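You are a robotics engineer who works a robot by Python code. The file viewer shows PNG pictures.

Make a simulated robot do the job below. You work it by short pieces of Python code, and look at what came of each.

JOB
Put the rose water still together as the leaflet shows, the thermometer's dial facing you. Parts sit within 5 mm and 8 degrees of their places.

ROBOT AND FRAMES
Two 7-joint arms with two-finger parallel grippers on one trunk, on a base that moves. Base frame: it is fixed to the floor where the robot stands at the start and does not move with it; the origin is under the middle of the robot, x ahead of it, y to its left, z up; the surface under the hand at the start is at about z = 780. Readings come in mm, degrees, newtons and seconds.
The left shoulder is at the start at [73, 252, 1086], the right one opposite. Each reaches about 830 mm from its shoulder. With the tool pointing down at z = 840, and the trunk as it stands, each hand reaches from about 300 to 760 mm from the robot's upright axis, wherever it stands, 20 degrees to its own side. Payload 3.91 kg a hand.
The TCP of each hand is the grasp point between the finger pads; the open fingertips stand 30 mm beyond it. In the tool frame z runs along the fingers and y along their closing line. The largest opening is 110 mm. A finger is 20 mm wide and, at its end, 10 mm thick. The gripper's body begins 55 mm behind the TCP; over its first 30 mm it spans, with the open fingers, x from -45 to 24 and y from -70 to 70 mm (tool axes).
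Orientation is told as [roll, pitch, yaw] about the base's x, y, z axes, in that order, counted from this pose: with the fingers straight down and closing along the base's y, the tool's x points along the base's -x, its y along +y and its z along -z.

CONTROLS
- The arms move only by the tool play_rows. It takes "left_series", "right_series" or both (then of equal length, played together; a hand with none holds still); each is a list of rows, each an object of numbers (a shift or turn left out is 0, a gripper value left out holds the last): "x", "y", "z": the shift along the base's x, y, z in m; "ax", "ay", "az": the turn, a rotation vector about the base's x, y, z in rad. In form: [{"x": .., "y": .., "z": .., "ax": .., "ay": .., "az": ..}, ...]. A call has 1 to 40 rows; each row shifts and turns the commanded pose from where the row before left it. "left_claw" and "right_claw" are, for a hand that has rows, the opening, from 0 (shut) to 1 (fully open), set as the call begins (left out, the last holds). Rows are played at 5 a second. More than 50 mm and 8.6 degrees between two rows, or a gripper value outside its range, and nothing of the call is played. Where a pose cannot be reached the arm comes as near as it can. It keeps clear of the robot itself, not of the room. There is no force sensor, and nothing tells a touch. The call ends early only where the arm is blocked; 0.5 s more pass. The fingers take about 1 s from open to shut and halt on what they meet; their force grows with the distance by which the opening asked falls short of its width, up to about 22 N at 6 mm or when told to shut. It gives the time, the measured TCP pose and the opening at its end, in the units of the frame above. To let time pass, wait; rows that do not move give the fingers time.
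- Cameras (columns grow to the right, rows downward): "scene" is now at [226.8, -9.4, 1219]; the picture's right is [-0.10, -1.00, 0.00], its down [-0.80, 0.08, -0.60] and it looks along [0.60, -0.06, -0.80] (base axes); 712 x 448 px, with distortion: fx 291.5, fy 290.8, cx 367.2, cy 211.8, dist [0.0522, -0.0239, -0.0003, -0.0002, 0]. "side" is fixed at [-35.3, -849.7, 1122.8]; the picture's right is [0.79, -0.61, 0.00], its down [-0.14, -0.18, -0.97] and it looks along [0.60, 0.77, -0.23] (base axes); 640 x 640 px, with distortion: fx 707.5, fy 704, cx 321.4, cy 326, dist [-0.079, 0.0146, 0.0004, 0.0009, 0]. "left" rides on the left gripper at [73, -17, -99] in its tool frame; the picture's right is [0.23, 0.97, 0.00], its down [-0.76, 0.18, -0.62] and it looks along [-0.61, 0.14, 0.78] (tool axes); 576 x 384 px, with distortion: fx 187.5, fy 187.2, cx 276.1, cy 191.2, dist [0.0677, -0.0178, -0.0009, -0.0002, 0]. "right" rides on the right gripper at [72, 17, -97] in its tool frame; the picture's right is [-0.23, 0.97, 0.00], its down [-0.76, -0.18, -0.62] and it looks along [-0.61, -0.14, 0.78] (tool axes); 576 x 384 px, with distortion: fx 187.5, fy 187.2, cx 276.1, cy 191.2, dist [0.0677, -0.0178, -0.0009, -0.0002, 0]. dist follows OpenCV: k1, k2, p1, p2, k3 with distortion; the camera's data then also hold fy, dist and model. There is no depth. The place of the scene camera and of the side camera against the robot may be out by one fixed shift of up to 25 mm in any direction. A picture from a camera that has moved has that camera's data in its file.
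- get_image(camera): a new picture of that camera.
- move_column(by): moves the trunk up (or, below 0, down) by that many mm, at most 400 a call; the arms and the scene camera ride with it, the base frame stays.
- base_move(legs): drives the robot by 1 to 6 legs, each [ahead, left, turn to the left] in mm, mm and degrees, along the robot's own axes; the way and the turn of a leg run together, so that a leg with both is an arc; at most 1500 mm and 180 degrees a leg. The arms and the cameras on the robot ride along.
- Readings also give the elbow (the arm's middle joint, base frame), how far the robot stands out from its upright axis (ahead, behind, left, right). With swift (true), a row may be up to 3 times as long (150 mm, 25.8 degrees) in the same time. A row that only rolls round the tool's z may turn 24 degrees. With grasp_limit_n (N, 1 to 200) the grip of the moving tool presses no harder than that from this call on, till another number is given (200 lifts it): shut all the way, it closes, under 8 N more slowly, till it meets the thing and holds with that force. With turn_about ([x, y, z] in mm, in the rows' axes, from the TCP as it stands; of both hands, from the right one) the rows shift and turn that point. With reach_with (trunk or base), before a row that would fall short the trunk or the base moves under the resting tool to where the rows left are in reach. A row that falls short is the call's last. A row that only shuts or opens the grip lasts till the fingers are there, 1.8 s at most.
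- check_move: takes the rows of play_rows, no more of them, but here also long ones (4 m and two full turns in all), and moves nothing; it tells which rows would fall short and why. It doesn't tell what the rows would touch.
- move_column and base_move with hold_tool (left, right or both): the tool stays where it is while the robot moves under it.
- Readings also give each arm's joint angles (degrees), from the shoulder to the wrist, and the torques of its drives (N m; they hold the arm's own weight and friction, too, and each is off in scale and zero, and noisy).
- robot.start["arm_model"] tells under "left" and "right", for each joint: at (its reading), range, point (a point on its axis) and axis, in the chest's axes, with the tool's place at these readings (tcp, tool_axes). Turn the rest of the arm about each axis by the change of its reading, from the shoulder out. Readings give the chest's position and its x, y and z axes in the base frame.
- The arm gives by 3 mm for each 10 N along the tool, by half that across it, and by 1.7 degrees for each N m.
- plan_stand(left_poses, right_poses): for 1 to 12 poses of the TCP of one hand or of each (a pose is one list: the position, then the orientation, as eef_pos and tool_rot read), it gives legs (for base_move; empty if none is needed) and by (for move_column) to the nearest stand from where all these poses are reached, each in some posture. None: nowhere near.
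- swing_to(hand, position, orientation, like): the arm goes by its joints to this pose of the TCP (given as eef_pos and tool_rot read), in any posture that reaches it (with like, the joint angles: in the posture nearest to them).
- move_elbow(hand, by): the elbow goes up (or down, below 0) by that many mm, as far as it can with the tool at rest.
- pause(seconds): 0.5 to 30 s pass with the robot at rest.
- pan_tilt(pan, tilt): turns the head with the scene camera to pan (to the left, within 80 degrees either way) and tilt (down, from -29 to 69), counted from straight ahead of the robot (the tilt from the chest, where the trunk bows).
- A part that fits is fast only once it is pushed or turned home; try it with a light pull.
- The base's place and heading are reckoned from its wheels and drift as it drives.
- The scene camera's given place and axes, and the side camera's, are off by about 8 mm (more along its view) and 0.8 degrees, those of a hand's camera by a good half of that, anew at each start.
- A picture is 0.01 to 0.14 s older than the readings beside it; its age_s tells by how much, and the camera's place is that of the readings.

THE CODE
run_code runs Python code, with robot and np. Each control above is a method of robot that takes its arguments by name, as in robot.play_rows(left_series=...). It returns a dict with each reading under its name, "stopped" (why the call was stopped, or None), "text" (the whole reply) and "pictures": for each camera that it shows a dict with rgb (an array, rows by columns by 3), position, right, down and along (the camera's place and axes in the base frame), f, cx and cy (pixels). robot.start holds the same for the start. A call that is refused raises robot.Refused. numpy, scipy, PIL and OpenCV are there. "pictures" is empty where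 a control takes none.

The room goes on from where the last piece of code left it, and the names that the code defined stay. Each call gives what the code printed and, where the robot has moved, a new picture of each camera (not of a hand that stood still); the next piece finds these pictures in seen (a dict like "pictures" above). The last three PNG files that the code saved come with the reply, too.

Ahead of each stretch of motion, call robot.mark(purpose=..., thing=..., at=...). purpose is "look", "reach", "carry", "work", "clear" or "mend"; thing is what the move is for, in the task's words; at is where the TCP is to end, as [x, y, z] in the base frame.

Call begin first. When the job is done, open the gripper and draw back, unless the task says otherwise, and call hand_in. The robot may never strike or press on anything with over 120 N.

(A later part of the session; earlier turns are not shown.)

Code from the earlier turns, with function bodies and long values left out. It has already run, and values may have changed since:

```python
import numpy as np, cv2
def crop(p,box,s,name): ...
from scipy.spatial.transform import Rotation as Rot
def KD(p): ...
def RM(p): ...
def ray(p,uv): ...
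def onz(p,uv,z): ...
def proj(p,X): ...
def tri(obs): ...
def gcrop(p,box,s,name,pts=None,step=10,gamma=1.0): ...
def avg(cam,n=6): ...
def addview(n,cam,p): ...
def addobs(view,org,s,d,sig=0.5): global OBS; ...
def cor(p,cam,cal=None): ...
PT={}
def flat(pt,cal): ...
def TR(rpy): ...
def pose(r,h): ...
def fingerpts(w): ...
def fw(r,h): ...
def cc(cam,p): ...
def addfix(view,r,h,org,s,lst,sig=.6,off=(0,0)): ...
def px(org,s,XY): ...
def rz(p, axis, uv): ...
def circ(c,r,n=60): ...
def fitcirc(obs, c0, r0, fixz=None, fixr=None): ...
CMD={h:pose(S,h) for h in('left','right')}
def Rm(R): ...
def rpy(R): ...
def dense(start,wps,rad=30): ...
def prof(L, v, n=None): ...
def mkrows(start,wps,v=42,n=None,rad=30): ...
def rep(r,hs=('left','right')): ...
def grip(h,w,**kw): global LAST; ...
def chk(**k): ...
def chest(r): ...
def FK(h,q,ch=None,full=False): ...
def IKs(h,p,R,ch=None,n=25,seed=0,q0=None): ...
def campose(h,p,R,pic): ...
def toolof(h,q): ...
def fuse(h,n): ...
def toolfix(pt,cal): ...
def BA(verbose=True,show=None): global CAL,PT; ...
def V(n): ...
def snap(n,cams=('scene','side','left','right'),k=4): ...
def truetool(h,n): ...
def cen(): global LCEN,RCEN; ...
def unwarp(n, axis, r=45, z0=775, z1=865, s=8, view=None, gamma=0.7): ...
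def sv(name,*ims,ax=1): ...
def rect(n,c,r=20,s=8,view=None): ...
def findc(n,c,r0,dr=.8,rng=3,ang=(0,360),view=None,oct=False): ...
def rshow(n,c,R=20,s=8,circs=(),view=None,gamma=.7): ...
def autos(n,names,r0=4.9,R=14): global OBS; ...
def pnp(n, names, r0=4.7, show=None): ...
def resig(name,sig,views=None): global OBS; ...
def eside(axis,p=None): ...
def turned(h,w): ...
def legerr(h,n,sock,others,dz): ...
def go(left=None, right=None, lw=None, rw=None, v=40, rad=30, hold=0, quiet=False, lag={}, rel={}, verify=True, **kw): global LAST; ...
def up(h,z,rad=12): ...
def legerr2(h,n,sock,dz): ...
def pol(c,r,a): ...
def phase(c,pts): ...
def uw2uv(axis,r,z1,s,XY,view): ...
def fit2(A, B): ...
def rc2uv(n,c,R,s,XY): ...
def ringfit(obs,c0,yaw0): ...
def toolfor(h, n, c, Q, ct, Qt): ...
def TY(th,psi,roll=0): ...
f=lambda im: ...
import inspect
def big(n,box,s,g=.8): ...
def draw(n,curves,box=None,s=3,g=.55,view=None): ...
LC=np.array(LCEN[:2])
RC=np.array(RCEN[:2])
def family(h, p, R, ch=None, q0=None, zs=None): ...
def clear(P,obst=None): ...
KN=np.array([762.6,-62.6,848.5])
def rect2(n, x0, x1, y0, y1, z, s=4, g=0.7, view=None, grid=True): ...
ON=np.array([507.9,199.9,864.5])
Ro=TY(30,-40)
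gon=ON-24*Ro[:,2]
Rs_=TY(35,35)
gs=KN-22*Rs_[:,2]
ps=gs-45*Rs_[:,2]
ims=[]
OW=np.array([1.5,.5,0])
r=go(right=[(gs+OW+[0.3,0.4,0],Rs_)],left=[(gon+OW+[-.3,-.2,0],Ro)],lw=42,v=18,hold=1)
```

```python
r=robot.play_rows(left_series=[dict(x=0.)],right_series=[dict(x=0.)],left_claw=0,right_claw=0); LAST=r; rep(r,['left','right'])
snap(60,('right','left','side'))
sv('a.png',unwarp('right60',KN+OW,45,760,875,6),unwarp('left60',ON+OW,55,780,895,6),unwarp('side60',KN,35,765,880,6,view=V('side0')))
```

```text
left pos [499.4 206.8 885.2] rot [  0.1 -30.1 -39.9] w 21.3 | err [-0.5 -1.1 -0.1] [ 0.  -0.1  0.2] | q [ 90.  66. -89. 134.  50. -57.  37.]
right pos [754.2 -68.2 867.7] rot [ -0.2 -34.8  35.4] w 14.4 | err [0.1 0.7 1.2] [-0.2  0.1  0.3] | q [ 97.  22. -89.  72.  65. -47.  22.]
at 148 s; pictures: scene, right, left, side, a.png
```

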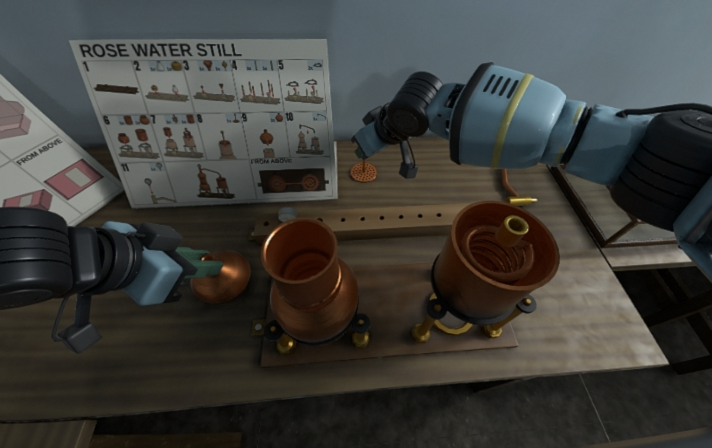

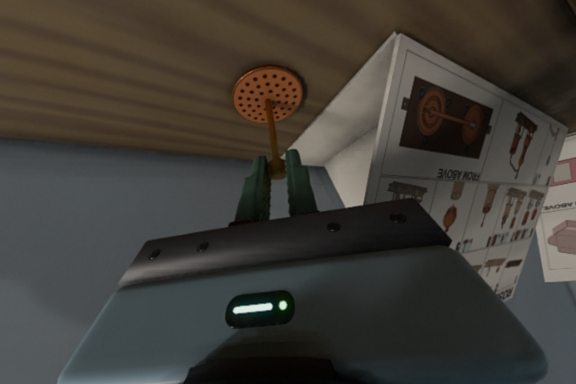

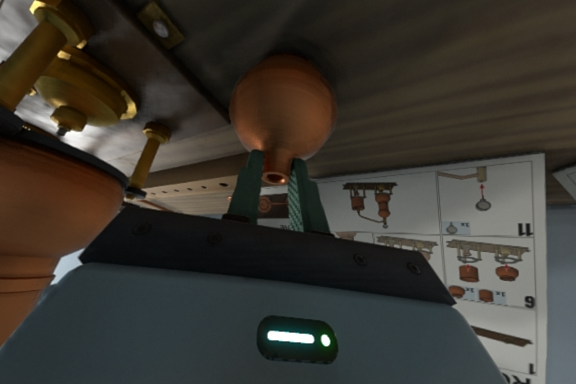

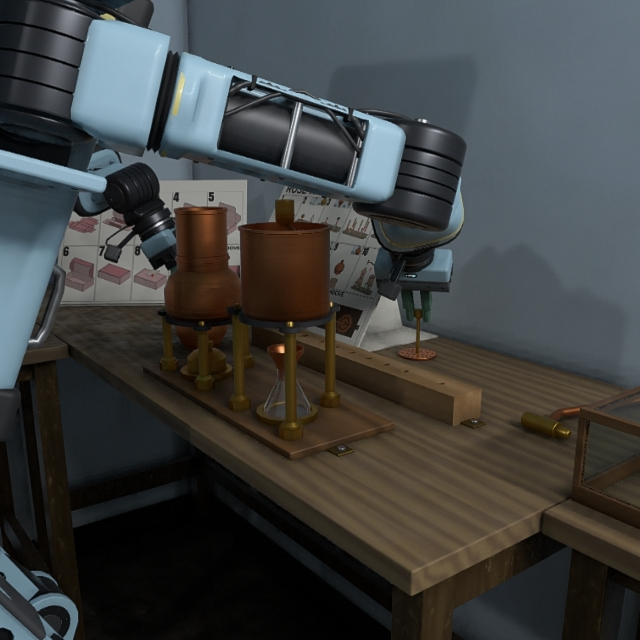

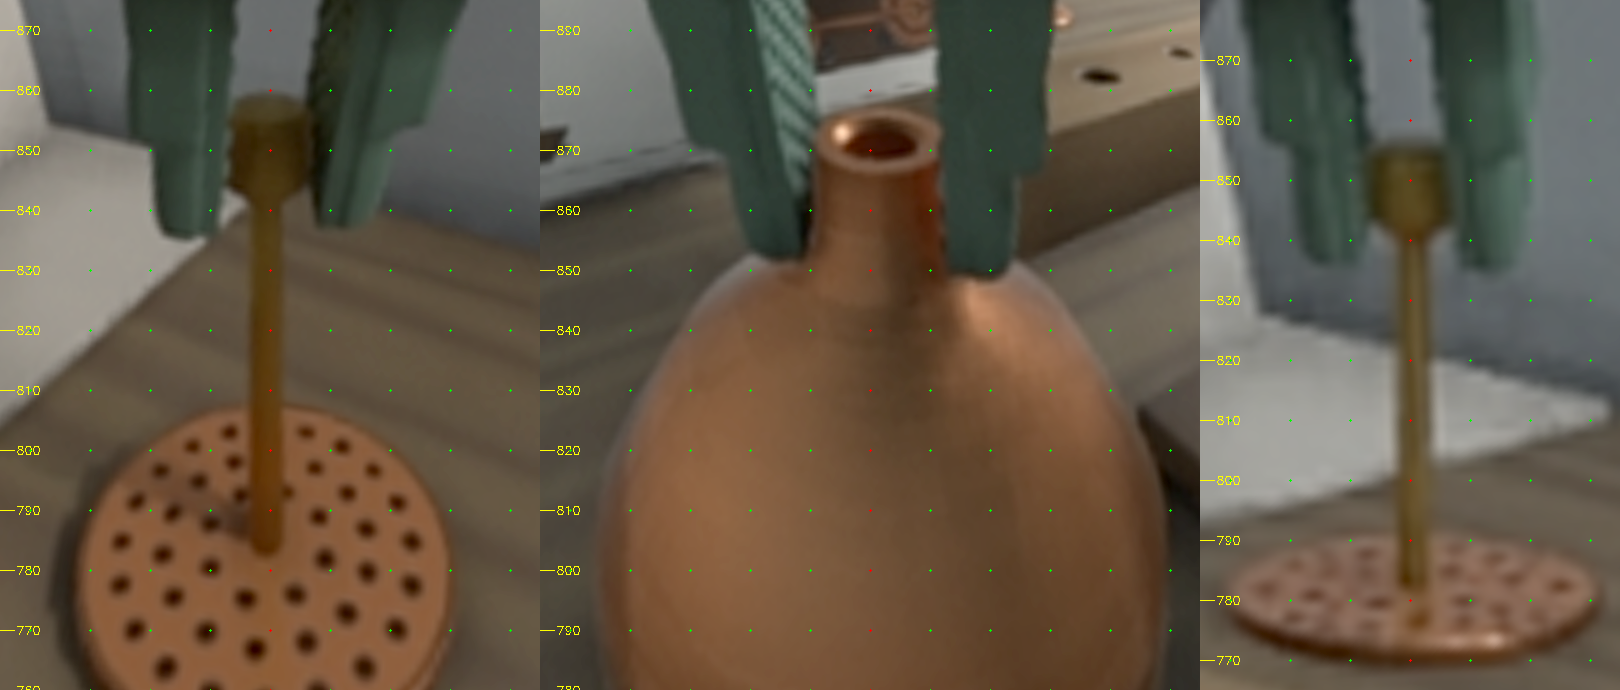

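```python
CC=np.array([428.1,32.0])
Rz=lambda a:Rot.from_euler('z',a,degrees=True).as_matrix()
sax=np.array([764.6,-60.8,777.5]); oax=np.array([508.6,199.0,777.5])
offS=Rz(40)@(CMD['right'][0]-sax); Rs2=Rz(40)@CMD['right'][1]
offO=Rz(-30)@(CMD['left'][0]-oax); Ro2=Rz(-30)@CMD['left'][1]
hs=np.r_[CC,1036.5]+offS; wo=np.array([440,165,1045.])+offO
robot.mark(purpose='carry',thing='sieve',at=list(np.r_[CC,965]+offS))
r=go(right=[up('right',930,25),([590,-40,1140],TY(35,55)),(hs+[0,0,20],Rs2,15),(hs,Rs2)],left=[up('left',950,25),(wo,Ro2)],v=40,hold=1)
snap(61)
sv('a.png',unwarp('side61',CC-OW[:2],50,1010,1130,5,view=V('side0')),unwarp('scene61',CC,50,990,1110,5),unwarp('right61',CC,50,990,1110,5))
```

```text
left pos [ 436.   178.2 1153.7] rot [  0.2 -29.9 -69.6] w 21.3 | err [-0.9  1.1  0.9] [ 0.2 -0.1  0.5] | q [121.  64. -65. 136. 112. -79.   7.]
right pos [ 424.7   19.9 1125.6] rot [ -0.2 -34.8  75.5] w 14.4 | err [-0.6  0.9  0.1] [-0.2 -0.1  0.4] | q [121.  28. -74. 131.  90. -70.  31.]
at 151 s; pictures: scene, right, left, side, a.png
```

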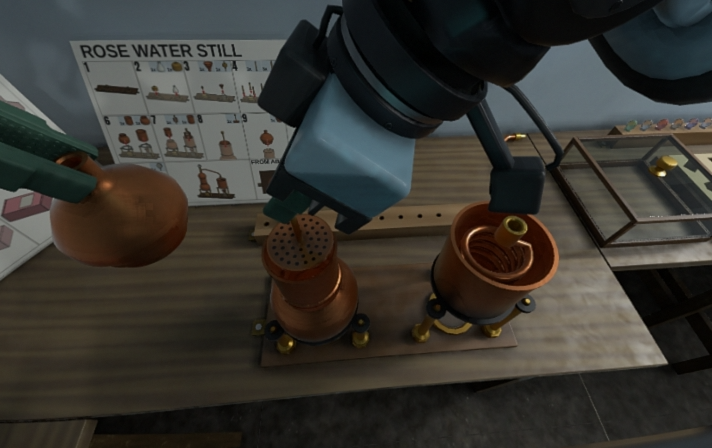

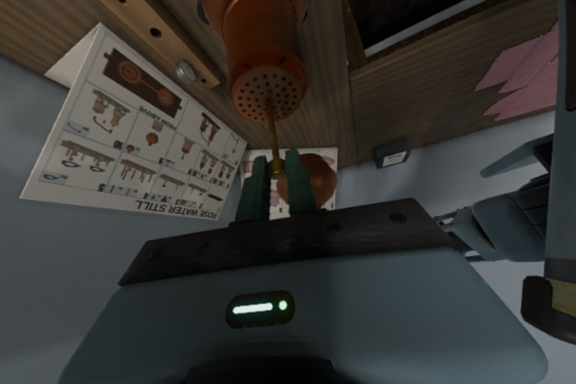

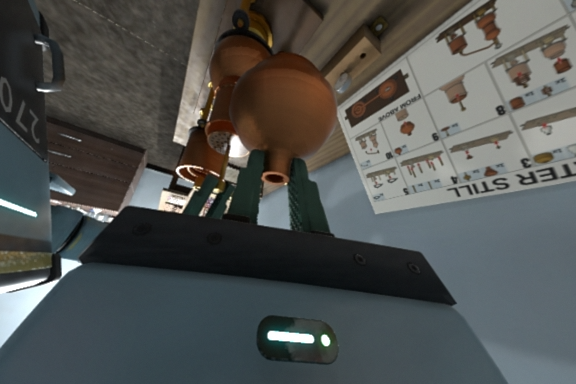

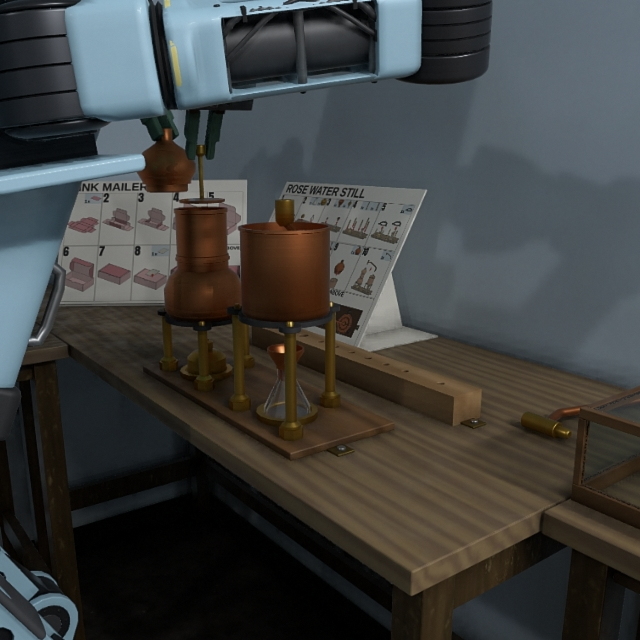

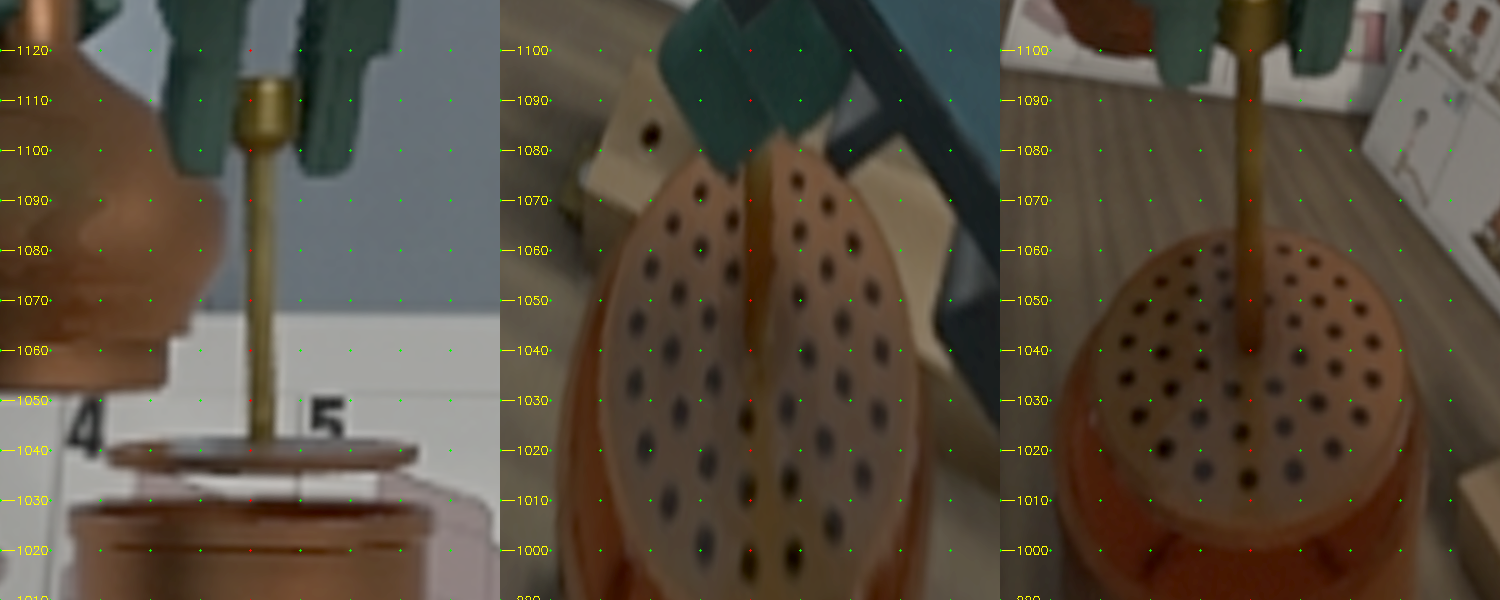

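```python
p0=CMD['right'][0]+[-1.3,2.5,0]
r=go(right=[(p0+[0,0,-3],None,2),(p0+[0,0,-20],)],v=7)
print(r['right_joint torques'])
snap(62,('right','side','scene'))
sv('a.png',unwarp('side62',CC-OW[:2],50,990,1110,5,view=V('side0')),unwarp('scene62',CC,50,970,1090,5),unwarp('right62',CC,50,970,1090,5))
```

```text
right pos [ 424.3   23.1 1107.3] rot [ -0.4 -34.8  75.5] w 14.4 | err [0.3 1.6 1.8] [-0.3 -0.3  0.3] | q [119.  28. -76. 132.  87. -69.  32.]
[18.44, 0.12, 9.63, -1.99, -0.27, 0.47, 0.04]
at 152 s; pictures: scene, right, side, a.png
```

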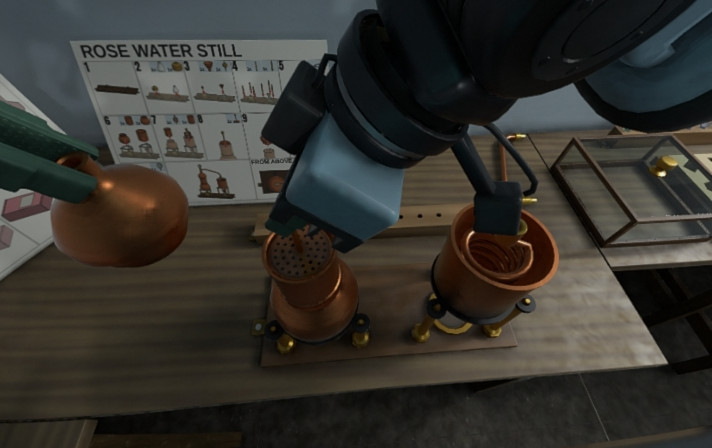

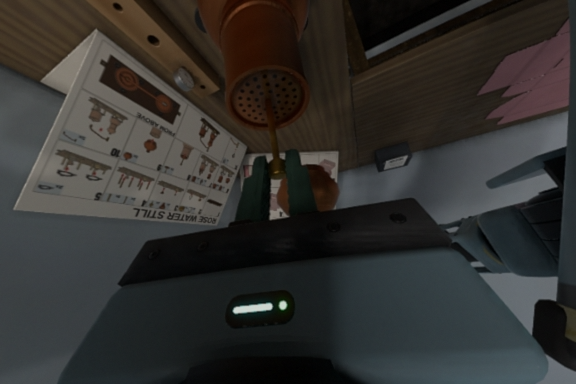

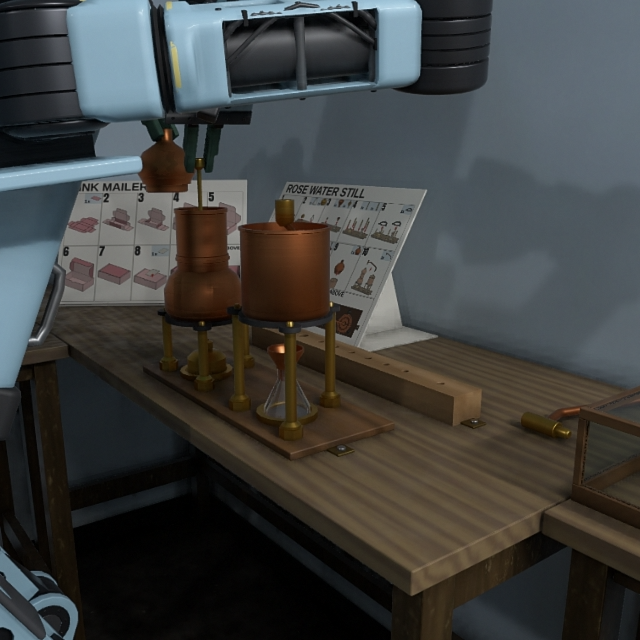

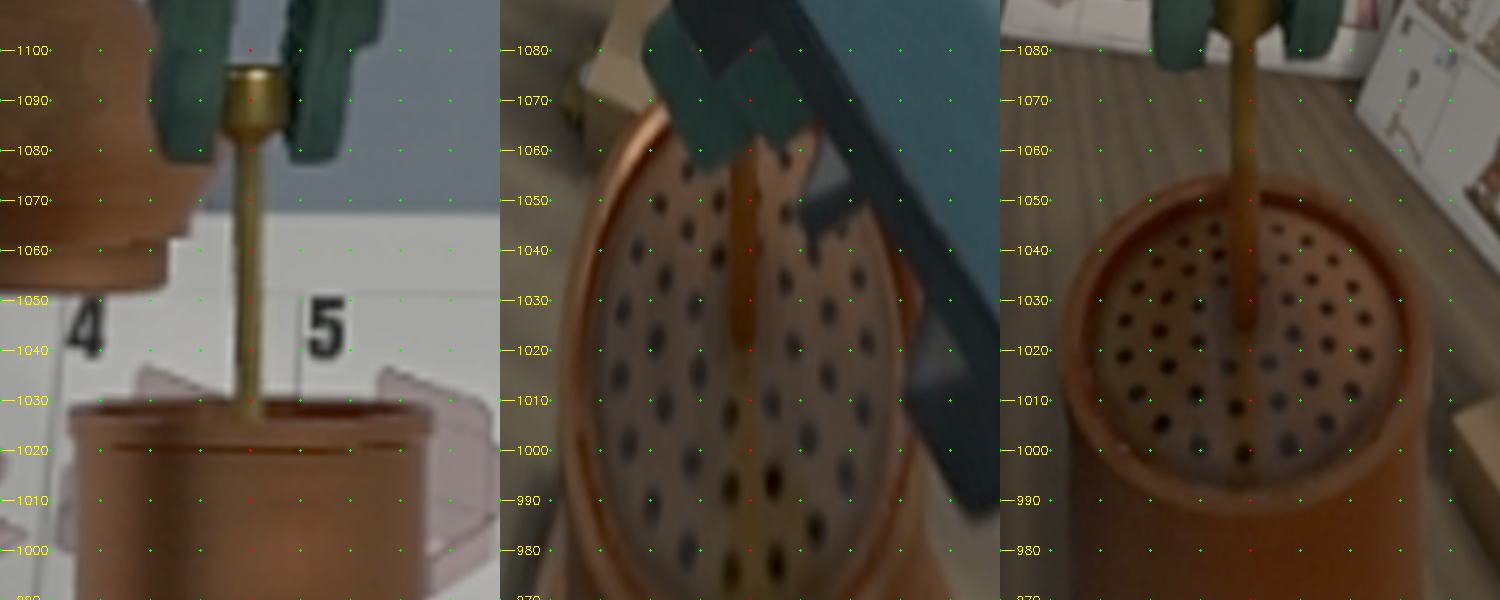

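```python
r=go(right=[(np.r_[CMD['right'][0][:2]+[0,-.3],1052.0],)],v=14,hold=1)
print(r['right_joint torques'])
snap(63,('right','side','scene'))
sv('a.png',unwarp('side63',CC-OW[:2],50,990,1080,5,view=V('side0')),unwarp('scene63',CC,50,990,1080,5),unwarp('right63',CC,50,990,1080,5))
```

```text
right pos [ 424.3   21.3 1054.6] rot [ -0.3 -34.7  75.6] w 14.4 | err [0.3 0.1 2.6] [-0.4 -0.2  0.4] | q [113.  29. -82. 134.  77. -66.  34.]
[18.81, -0.59, 9.55, -1.4, -0.12, 0.32, -0.02]
at 154 s; pictures: scene, right, side, a.png
```

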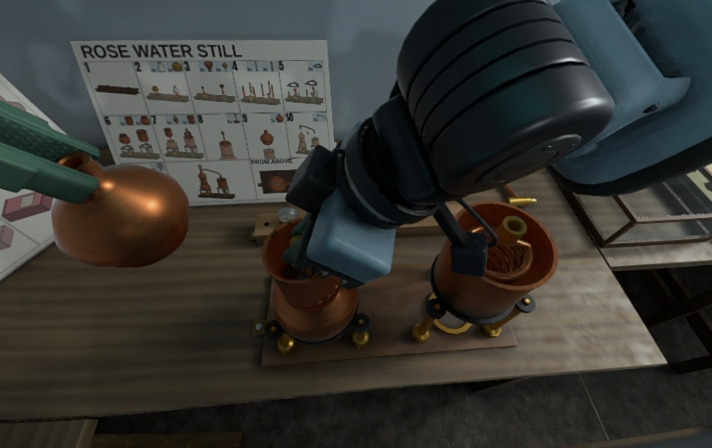

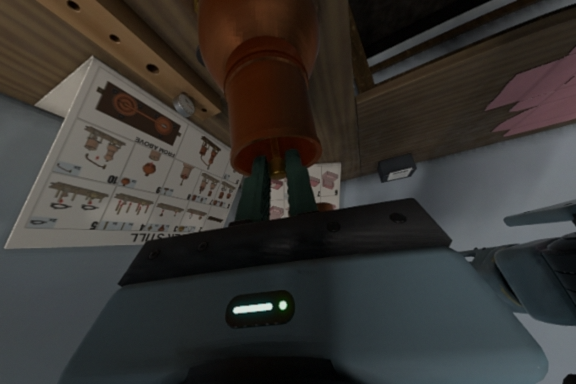

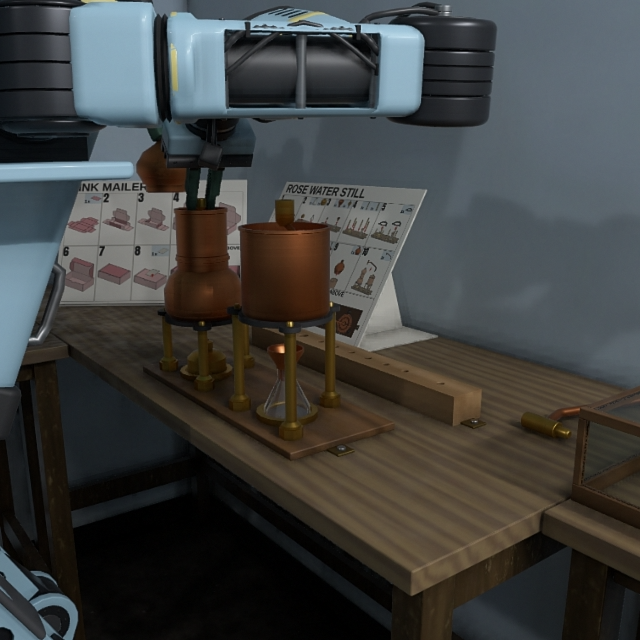

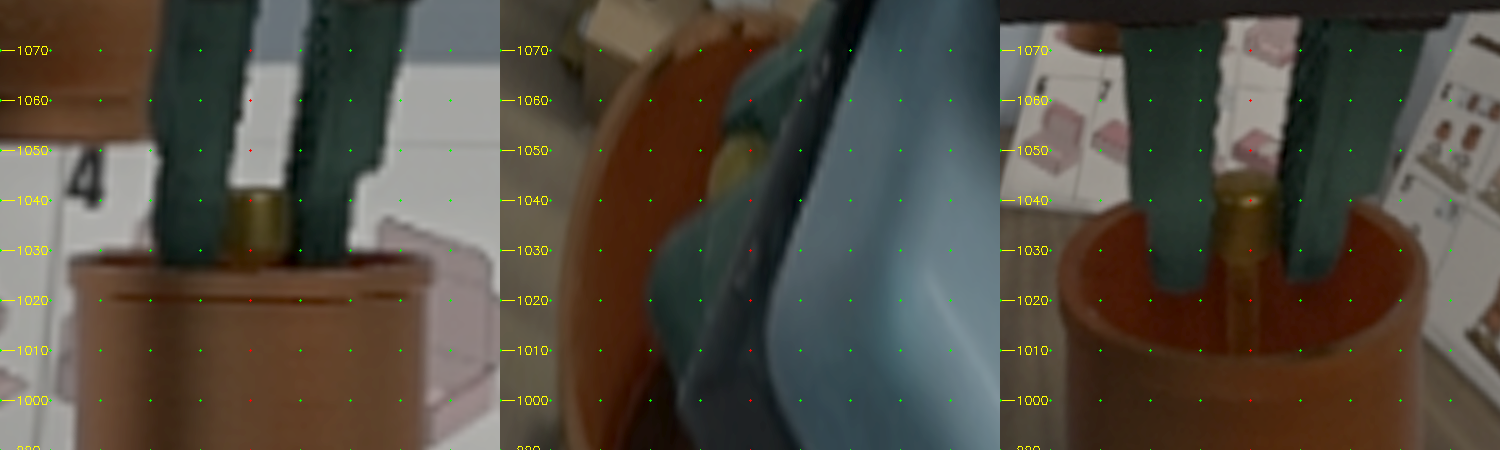

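```python
robot.mark(purpose='work',thing='sieve',at=list(CMD['right'][0]))
r=go(right=[(CMD['right'][0]+[0,0,-4.0],)],v=4,hold=1)
print(r['right_joint torques'])
snap(64,('right','side'))
sv('a.png',unwarp('side64',CC-OW[:2],50,990,1080,5,view=V('side0')),unwarp('right64',CC,50,990,1080,5))
```

```text
right pos [ 424.2   21.3 1054.4] rot [ -0.3 -35.1  75.7] w 14.4 | err [0.2 0.1 6.4] [ 0.  -0.3  0.5] | q [113.  29. -82. 134.  76. -66.  34.]
[15.27, -0.34, 5.24, 0.1, 0.23, -0.23, 0.07]
at 155 s; pictures: scene, side, a.png
```

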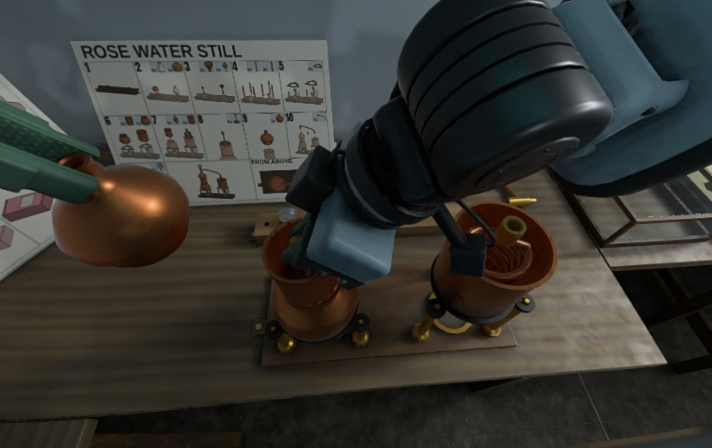

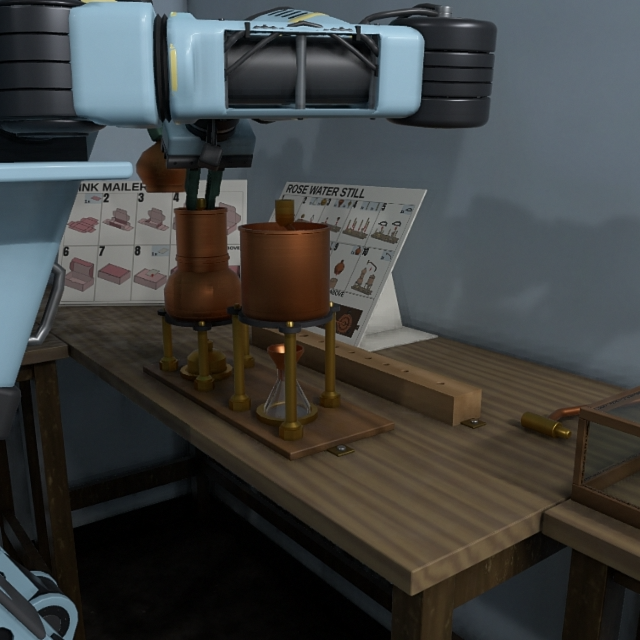

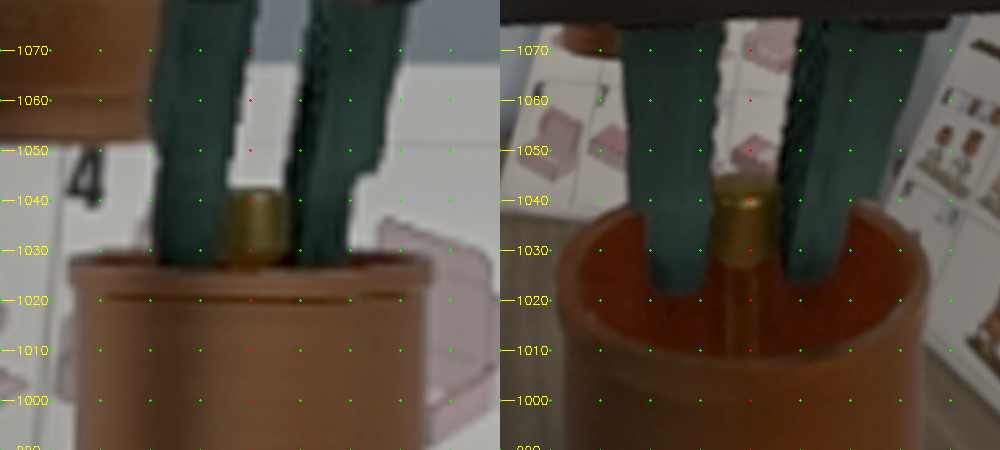

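```python
GP=np.array([745,-395.6,788.])+OW+[.5,.5,0]; Rp=TY(7,-17.9); gp=GP-24.6*Rp[:,2]; pp=gp-50*Rp[:,2]
CC2=np.array([427.6,32.9])
ho=np.r_[CC2,1036.5]+offO
robot.mark(purpose='carry',thing='onion head',at=list(np.r_[CC2,1018.5]+offO))
r=go(right=[up('right',1115,15),([570,-170,1135],TY(22,35)),([725,-385,980],Rp),(pp,Rp)],rw=28,rel={'right':6},
     left=[(CMD['left'][0]+[-4,-45,16],None),(ho+[0,0,24],None,10),(ho,)],lag={'left':8},v=42,hold=1)
snap(65)
sv('a.png',unwarp('side65',CC-OW[:2],55,1010,1140,4.5,view=V('side0')),unwarp('scene65',CC,55,980,1110,4.5),unwarp('left65',CC,55,980,1110,4.5))
sv('b.png',rect2('right65',625,875,-510,-345,788,3.5))
```

```text
left pos [ 424.5   45.7 1146.4] rot [  0.2 -29.8 -70. ] w 21.3 | err [-0.   0.7  2.1] [ 0.2 -0.1  0.1] | q [127.  38. -74. 134. 100. -74.  31.]
right pos [ 737.9 -390.9  863.5] rot [ -0.1  -6.9 -17.5] w 28.0 | err [-0.4  0.9  1.5] [-0.1  0.1  0.4] | q [102.  39. -91.  54.  84. -72.  34.]
at 160 s; pictures: scene, right, left, side, a.png, b.png
```

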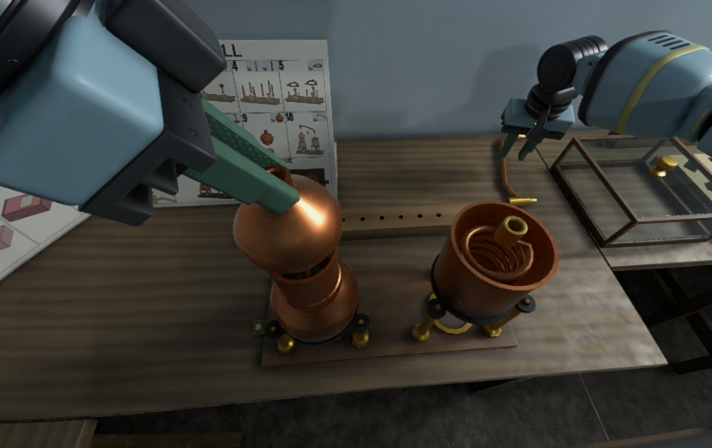

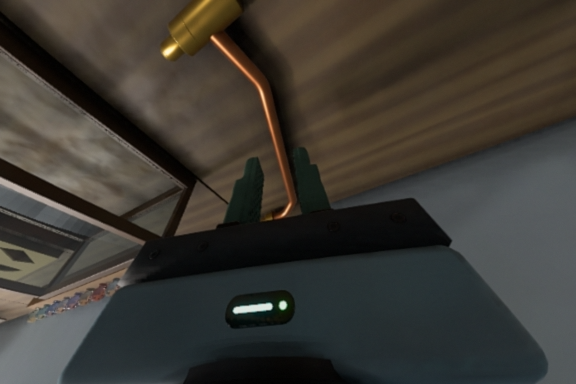

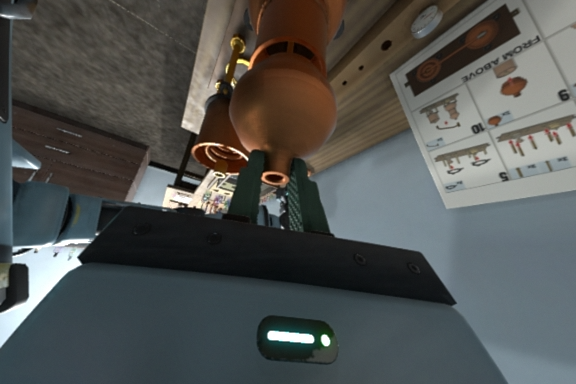

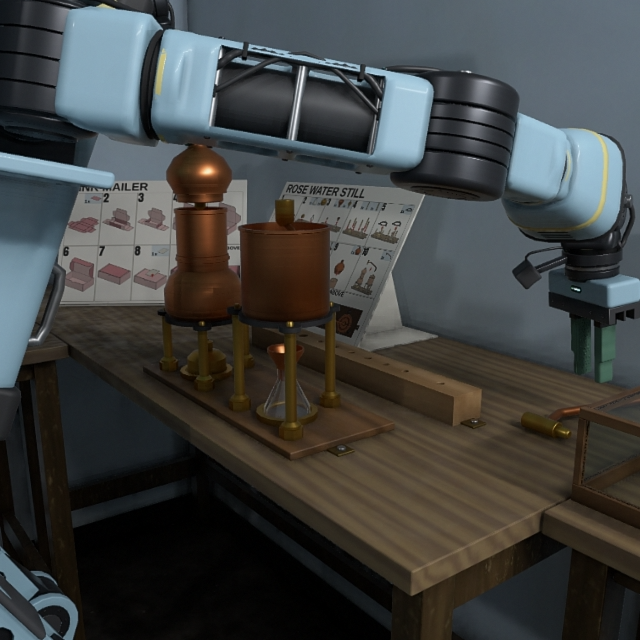

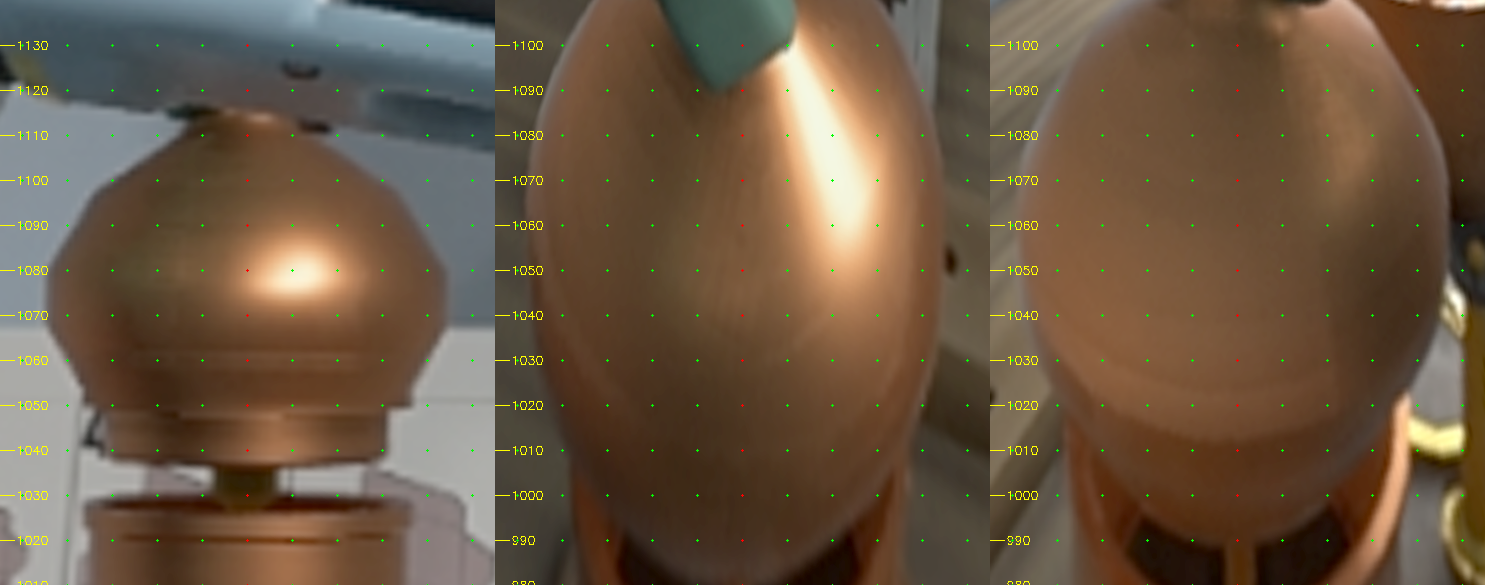

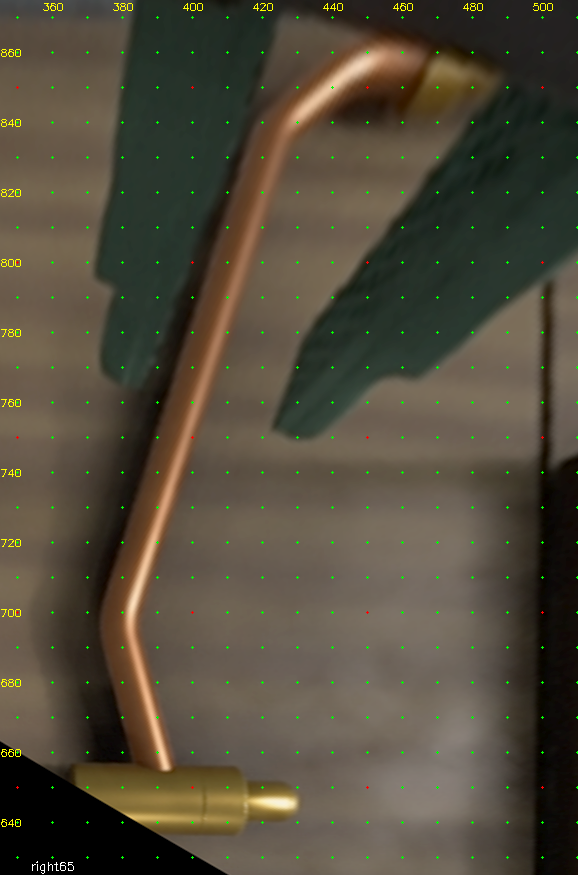

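```python
p0=CMD['left'][0]+[-.3,-1.4,0]
robot.mark(purpose='carry',thing='onion head',at=list(p0+[0,0,-21]))
r=go(left=[(p0+[0,0,-3],None,2),(p0+[0,0,-22],)],right=[(gp+[0,-1.2,0],Rp)],v={'left':7,'right':14},hold=1)
print(r['left_joint torques'],r['right_joint torques'])
snap(66)
sv('a.png',unwarp('side66',CC-OW[:2],55,1000,1130,4.5,view=V('side0')),unwarp('scene66',CC,55,980,1110,4.5),unwarp('left66',CC,55,980,1110,4.5))
sv('b.png',rect2('right66',690,800,-440,-355,788,6))
```

```text
left pos [ 423.5   45.  1124.3] rot [  0.2 -30.1 -70. ] w 21.3 | err [-0.7  1.4  2. ] [-0.  -0.2  0.1] | q [124.  38. -75. 136.  96. -72.  32.]
right pos [ 743.5 -393.4  813.9] rot [  0.   -7.  -17.5] w 28.0 | err [-0.6  1.5  1.5] [-0.  -0.   0.4] | q [ 97.  34. -90.  44.  83. -68.  30.]
[13.28, 2.74, 5.29, -0.02, -0.35, 0.24, -0.04] [26.39, 1.4, 6.56, 0.02, -0.1, 0.1, 0.1]
at 162 s; pictures: scene, right, left, side, a.png, b.png
```

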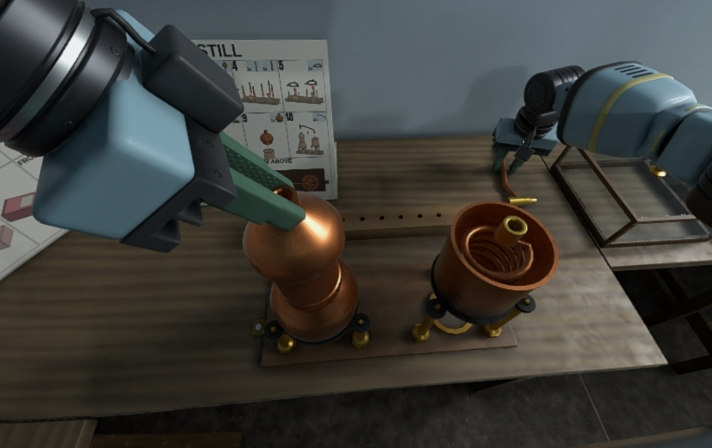

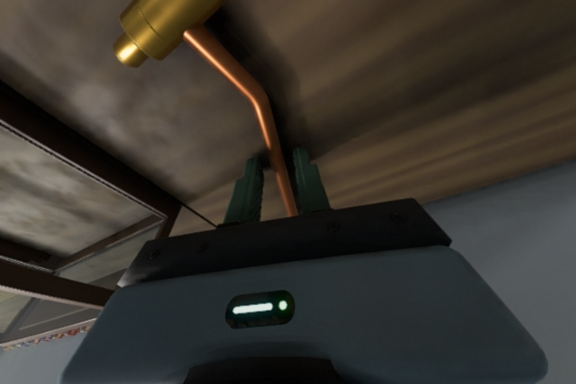

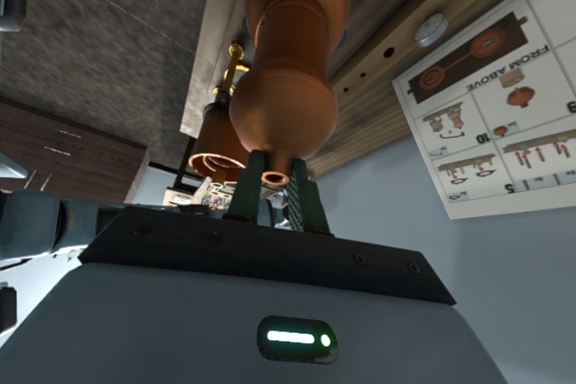

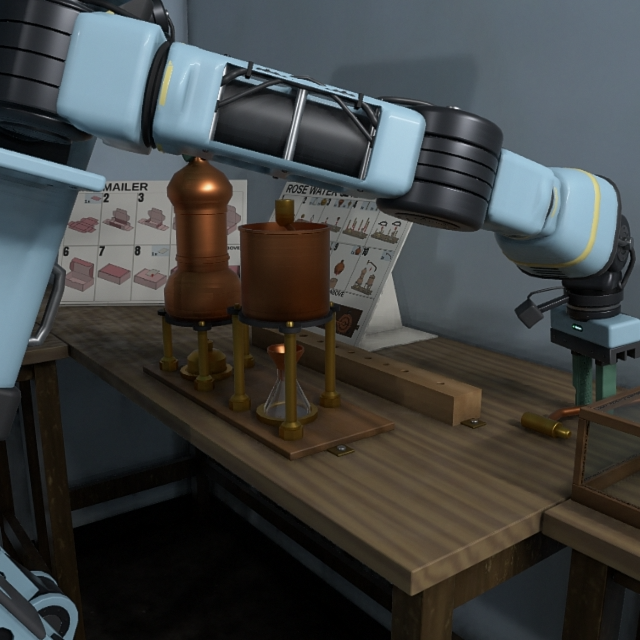

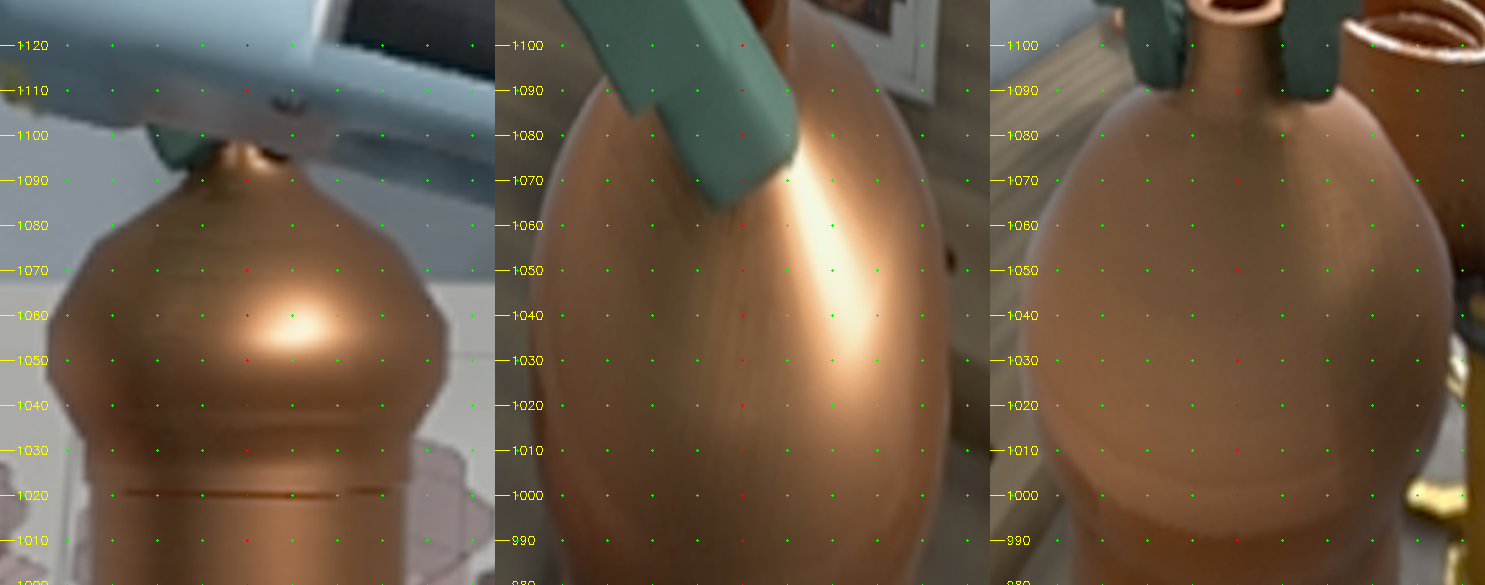

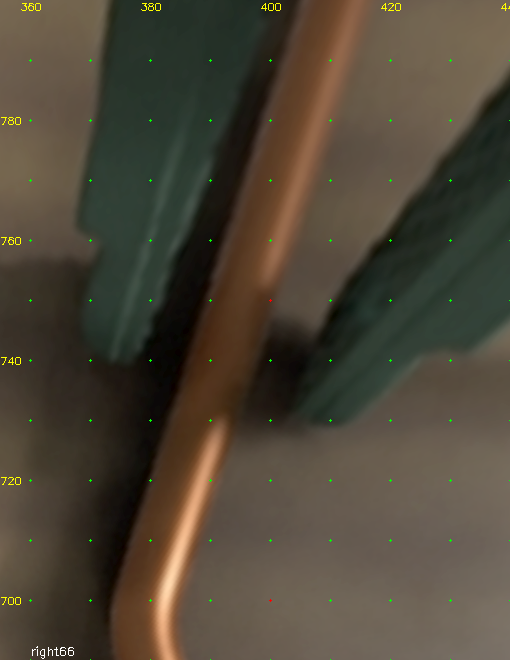

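```python
robot.mark(purpose='work',thing='onion head',at=list(CMD['left'][0]+[0,0,-1]))
r=go(left=[(CMD['left'][0]+[0,0,-5.5],)],right=[(CMD['right'][0]+[0,0,-1.0],)],v=3,hold=3,rw=0)
print(r['left_joint torques'],r['right_joint torques'])
snap(67)
sv('a.png',unwarp('side67',CC-OW[:2],55,1000,1110,5,view=V('side0')),unwarp('side66',CC-OW[:2],55,1000,1110,5,view=V('side0')))
sv('b.png',rect2('right67',625,800,-440,-355,788,5),rect2('right66',625,800,-440,-355,788,5))
```

```text
left pos [ 423.5   45.2 1124.2] rot [  0.3 -30.4 -70.2] w 21.3 | err [-0.7  1.6  7.4] [-0.3 -0.4 -0. ] | q [124.  38. -75. 136.  96. -72.  32.]
right pos [ 743.8 -393.5  813.8] rot [ -0.1  -7.  -17.5] w 10.3 | err [-0.3  1.4  2.4] [-0.1  0.   0.4] | q [ 97.  34. -90.  44.  83. -68.  29.]
[9.67, 2.5, 1.38, 1.72, 0.36, -0.6, -0.03] [24.55, 1.42, 5.75, -0.7, 0.07, -0.22, -0.12]
at 163 s; pictures: scene, right, side, a.png, b.png
```

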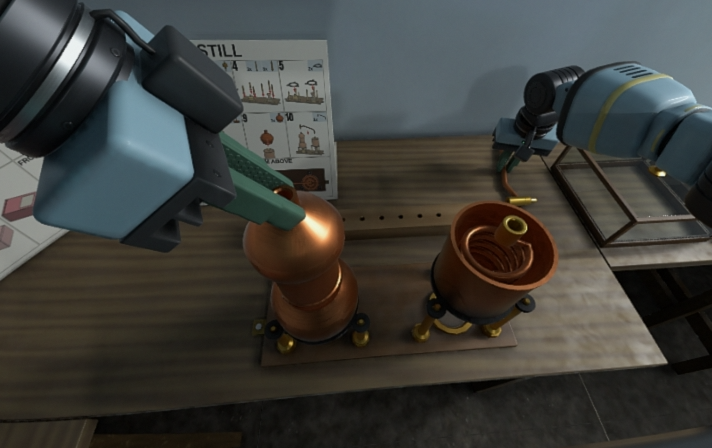

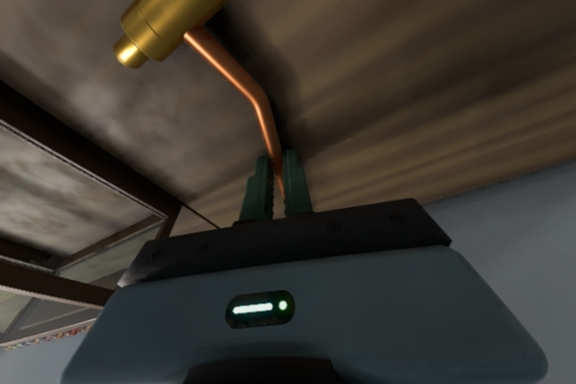

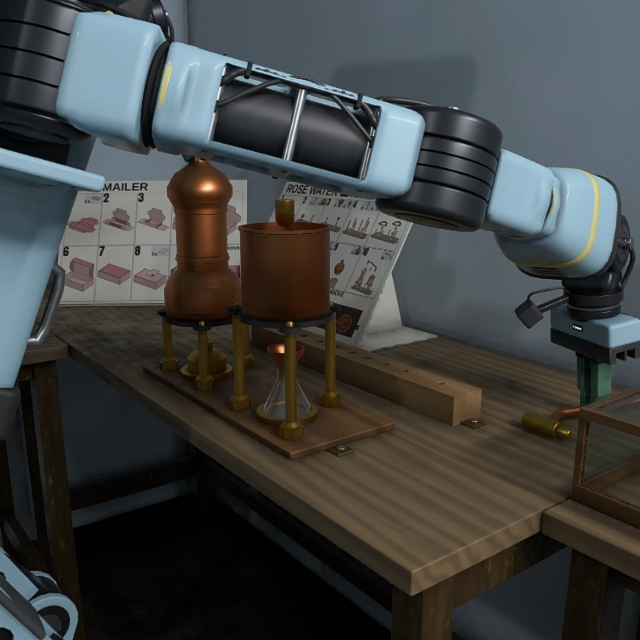

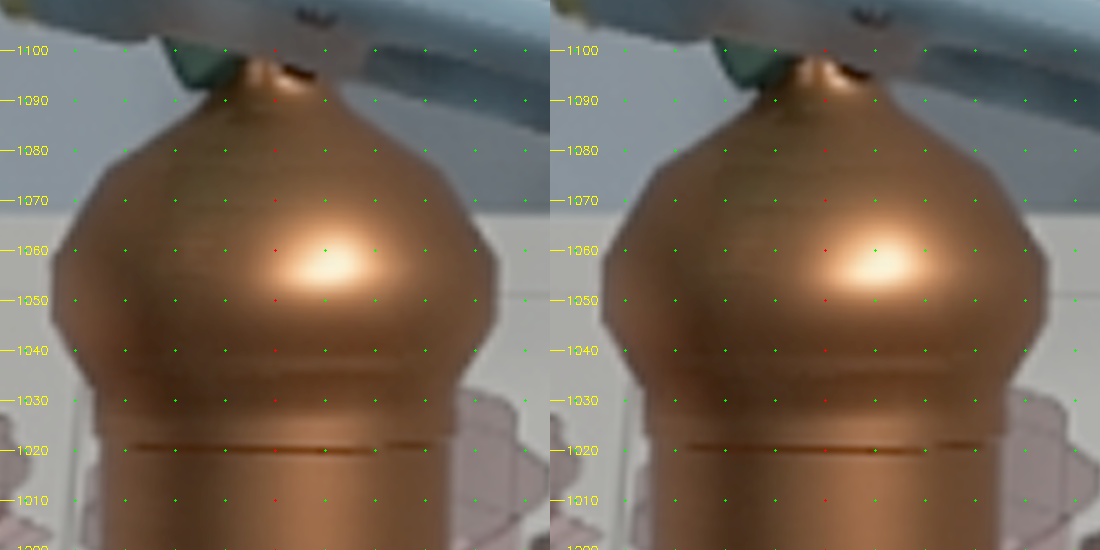

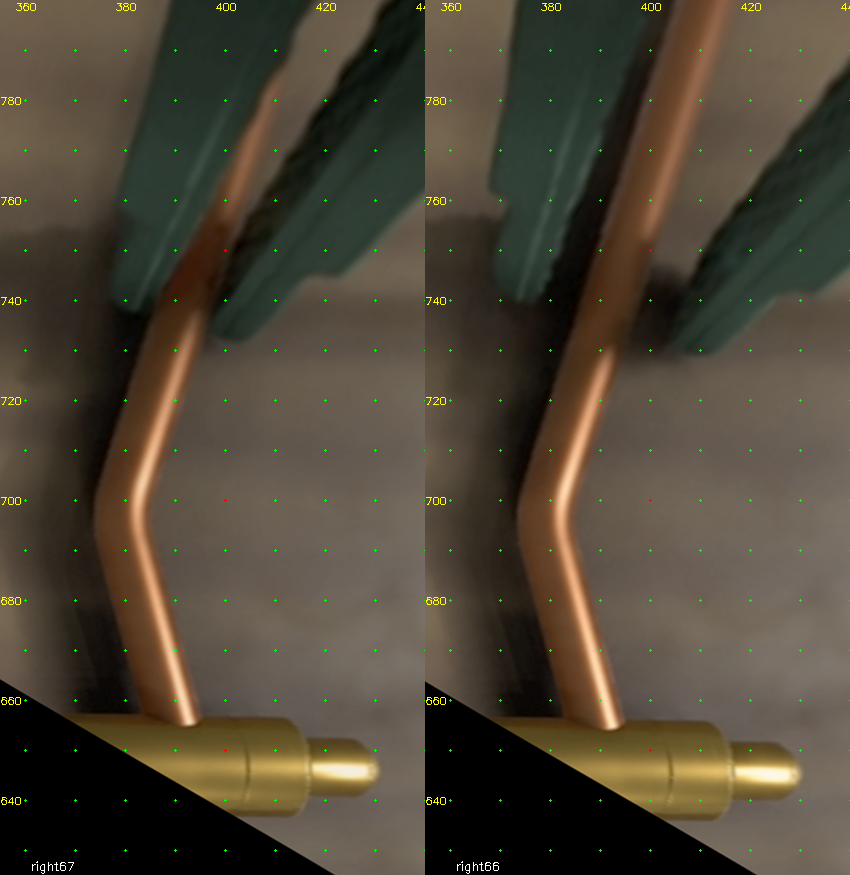

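```python
A0=np.array([646.0,-429.5,788.]);B0=np.array([855.5,-492.5,788.])
def frame(a,b,upv):
    e1=(b-a)/np.linalg.norm(b-a); e3=np.cross(e1,upv); e3/=np.linalg.norm(e3); return np.stack([e1,np.cross(e3,e1),e3],1)
A1=np.r_[CC,1095.5];B1=np.r_[RC+OW[:2]+[.5,.5],1034.5]
print(np.linalg.norm(B0-A0),np.linalg.norm(B1-A1))
D=frame(A1,B1,[0,0,1.])@frame(A0,B0,[0,1.,0]).T
pg,Rg=CMD['right'][0]+[0,0,1.2],CMD['right'][1]
pf=(A1+B1)/2+D@(pg-(A0+B0)/2); Rf=D@Rg
print(pf,Rf,rpy(Rf))
cp,cR=chest(LAST)
for dx,dy in ((-170,0),(-200,0),(-230,0),(-260,0),(-230,-60)):
    print(dx,dy)
    for q,m,e in IKs('right',pf+[0,0,25],Rf,ch=(cp+[dx,dy,0],cR),n=10): print('   ',q.round(),round(m),e.round())
print(LAST['right_joint angles'])
print(robot.plan_stand(right_poses=[list(pf)+list(rpy(Rf)),list(pf+[0,0,40])+list(rpy(Rf))])['text'])
p=V('scene56'); print(onz(p,np.array([[119,351],[104,397],[88,447]]),777.5).round())
```

```text
218.76757072290215 218.32522198034493
[ 401.9  -65.2 1131.1] [[ 0.1 -0.   1. ]
 [ 0.9 -0.3 -0.1]
 [ 0.3  1.  -0. ]] [ 87.8  17.3 -98.3]
-170 0
    [ 63.   2. -50. 131. -40. -99. 144.] 13 [ 203. -239.  927.]
-200 0
    [ 65.   3. -48. 127. -37. -95. 146.] 17 [ 181. -244.  934.]
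    [ 118.   21.  -96.  127.    6. -112. -155.] 3 [ 265. -342. 1197.]
-230 0
    [ 62.  -2. -42. 122. -38. -87. 142.] 21 [ 139. -221.  924.]
    [ 116.   22.  -94.  122.    4. -107. -158.] 8 [ 235. -347. 1183.]
-260 0
    [ 66.   2. -43. 116. -34. -85. 147.] 25 [ 129. -239.  943.]
    [ 115.   22.  -93.  116.    3. -101. -160.] 12 [ 205. -348. 1177.]
-230 -60
    [ 64.  -8. -47. 113. -43. -88. 146.] 15 [ 145. -241.  939.]
    [ 118.   11.  -96.  113.    7. -109. -155.] 6 [ 246. -345. 1195.]
[96.8, 33.9, -90.0, 44.0, 83.4, -67.8, 29.4]
legs: [[-150.0, 0.0, 0.0]]
by: 0.0
[[323. 345. 778.]
 [262. 342. 778.]
 [204. 340. 778.]]
at 163 s; pictures: scene, side
```

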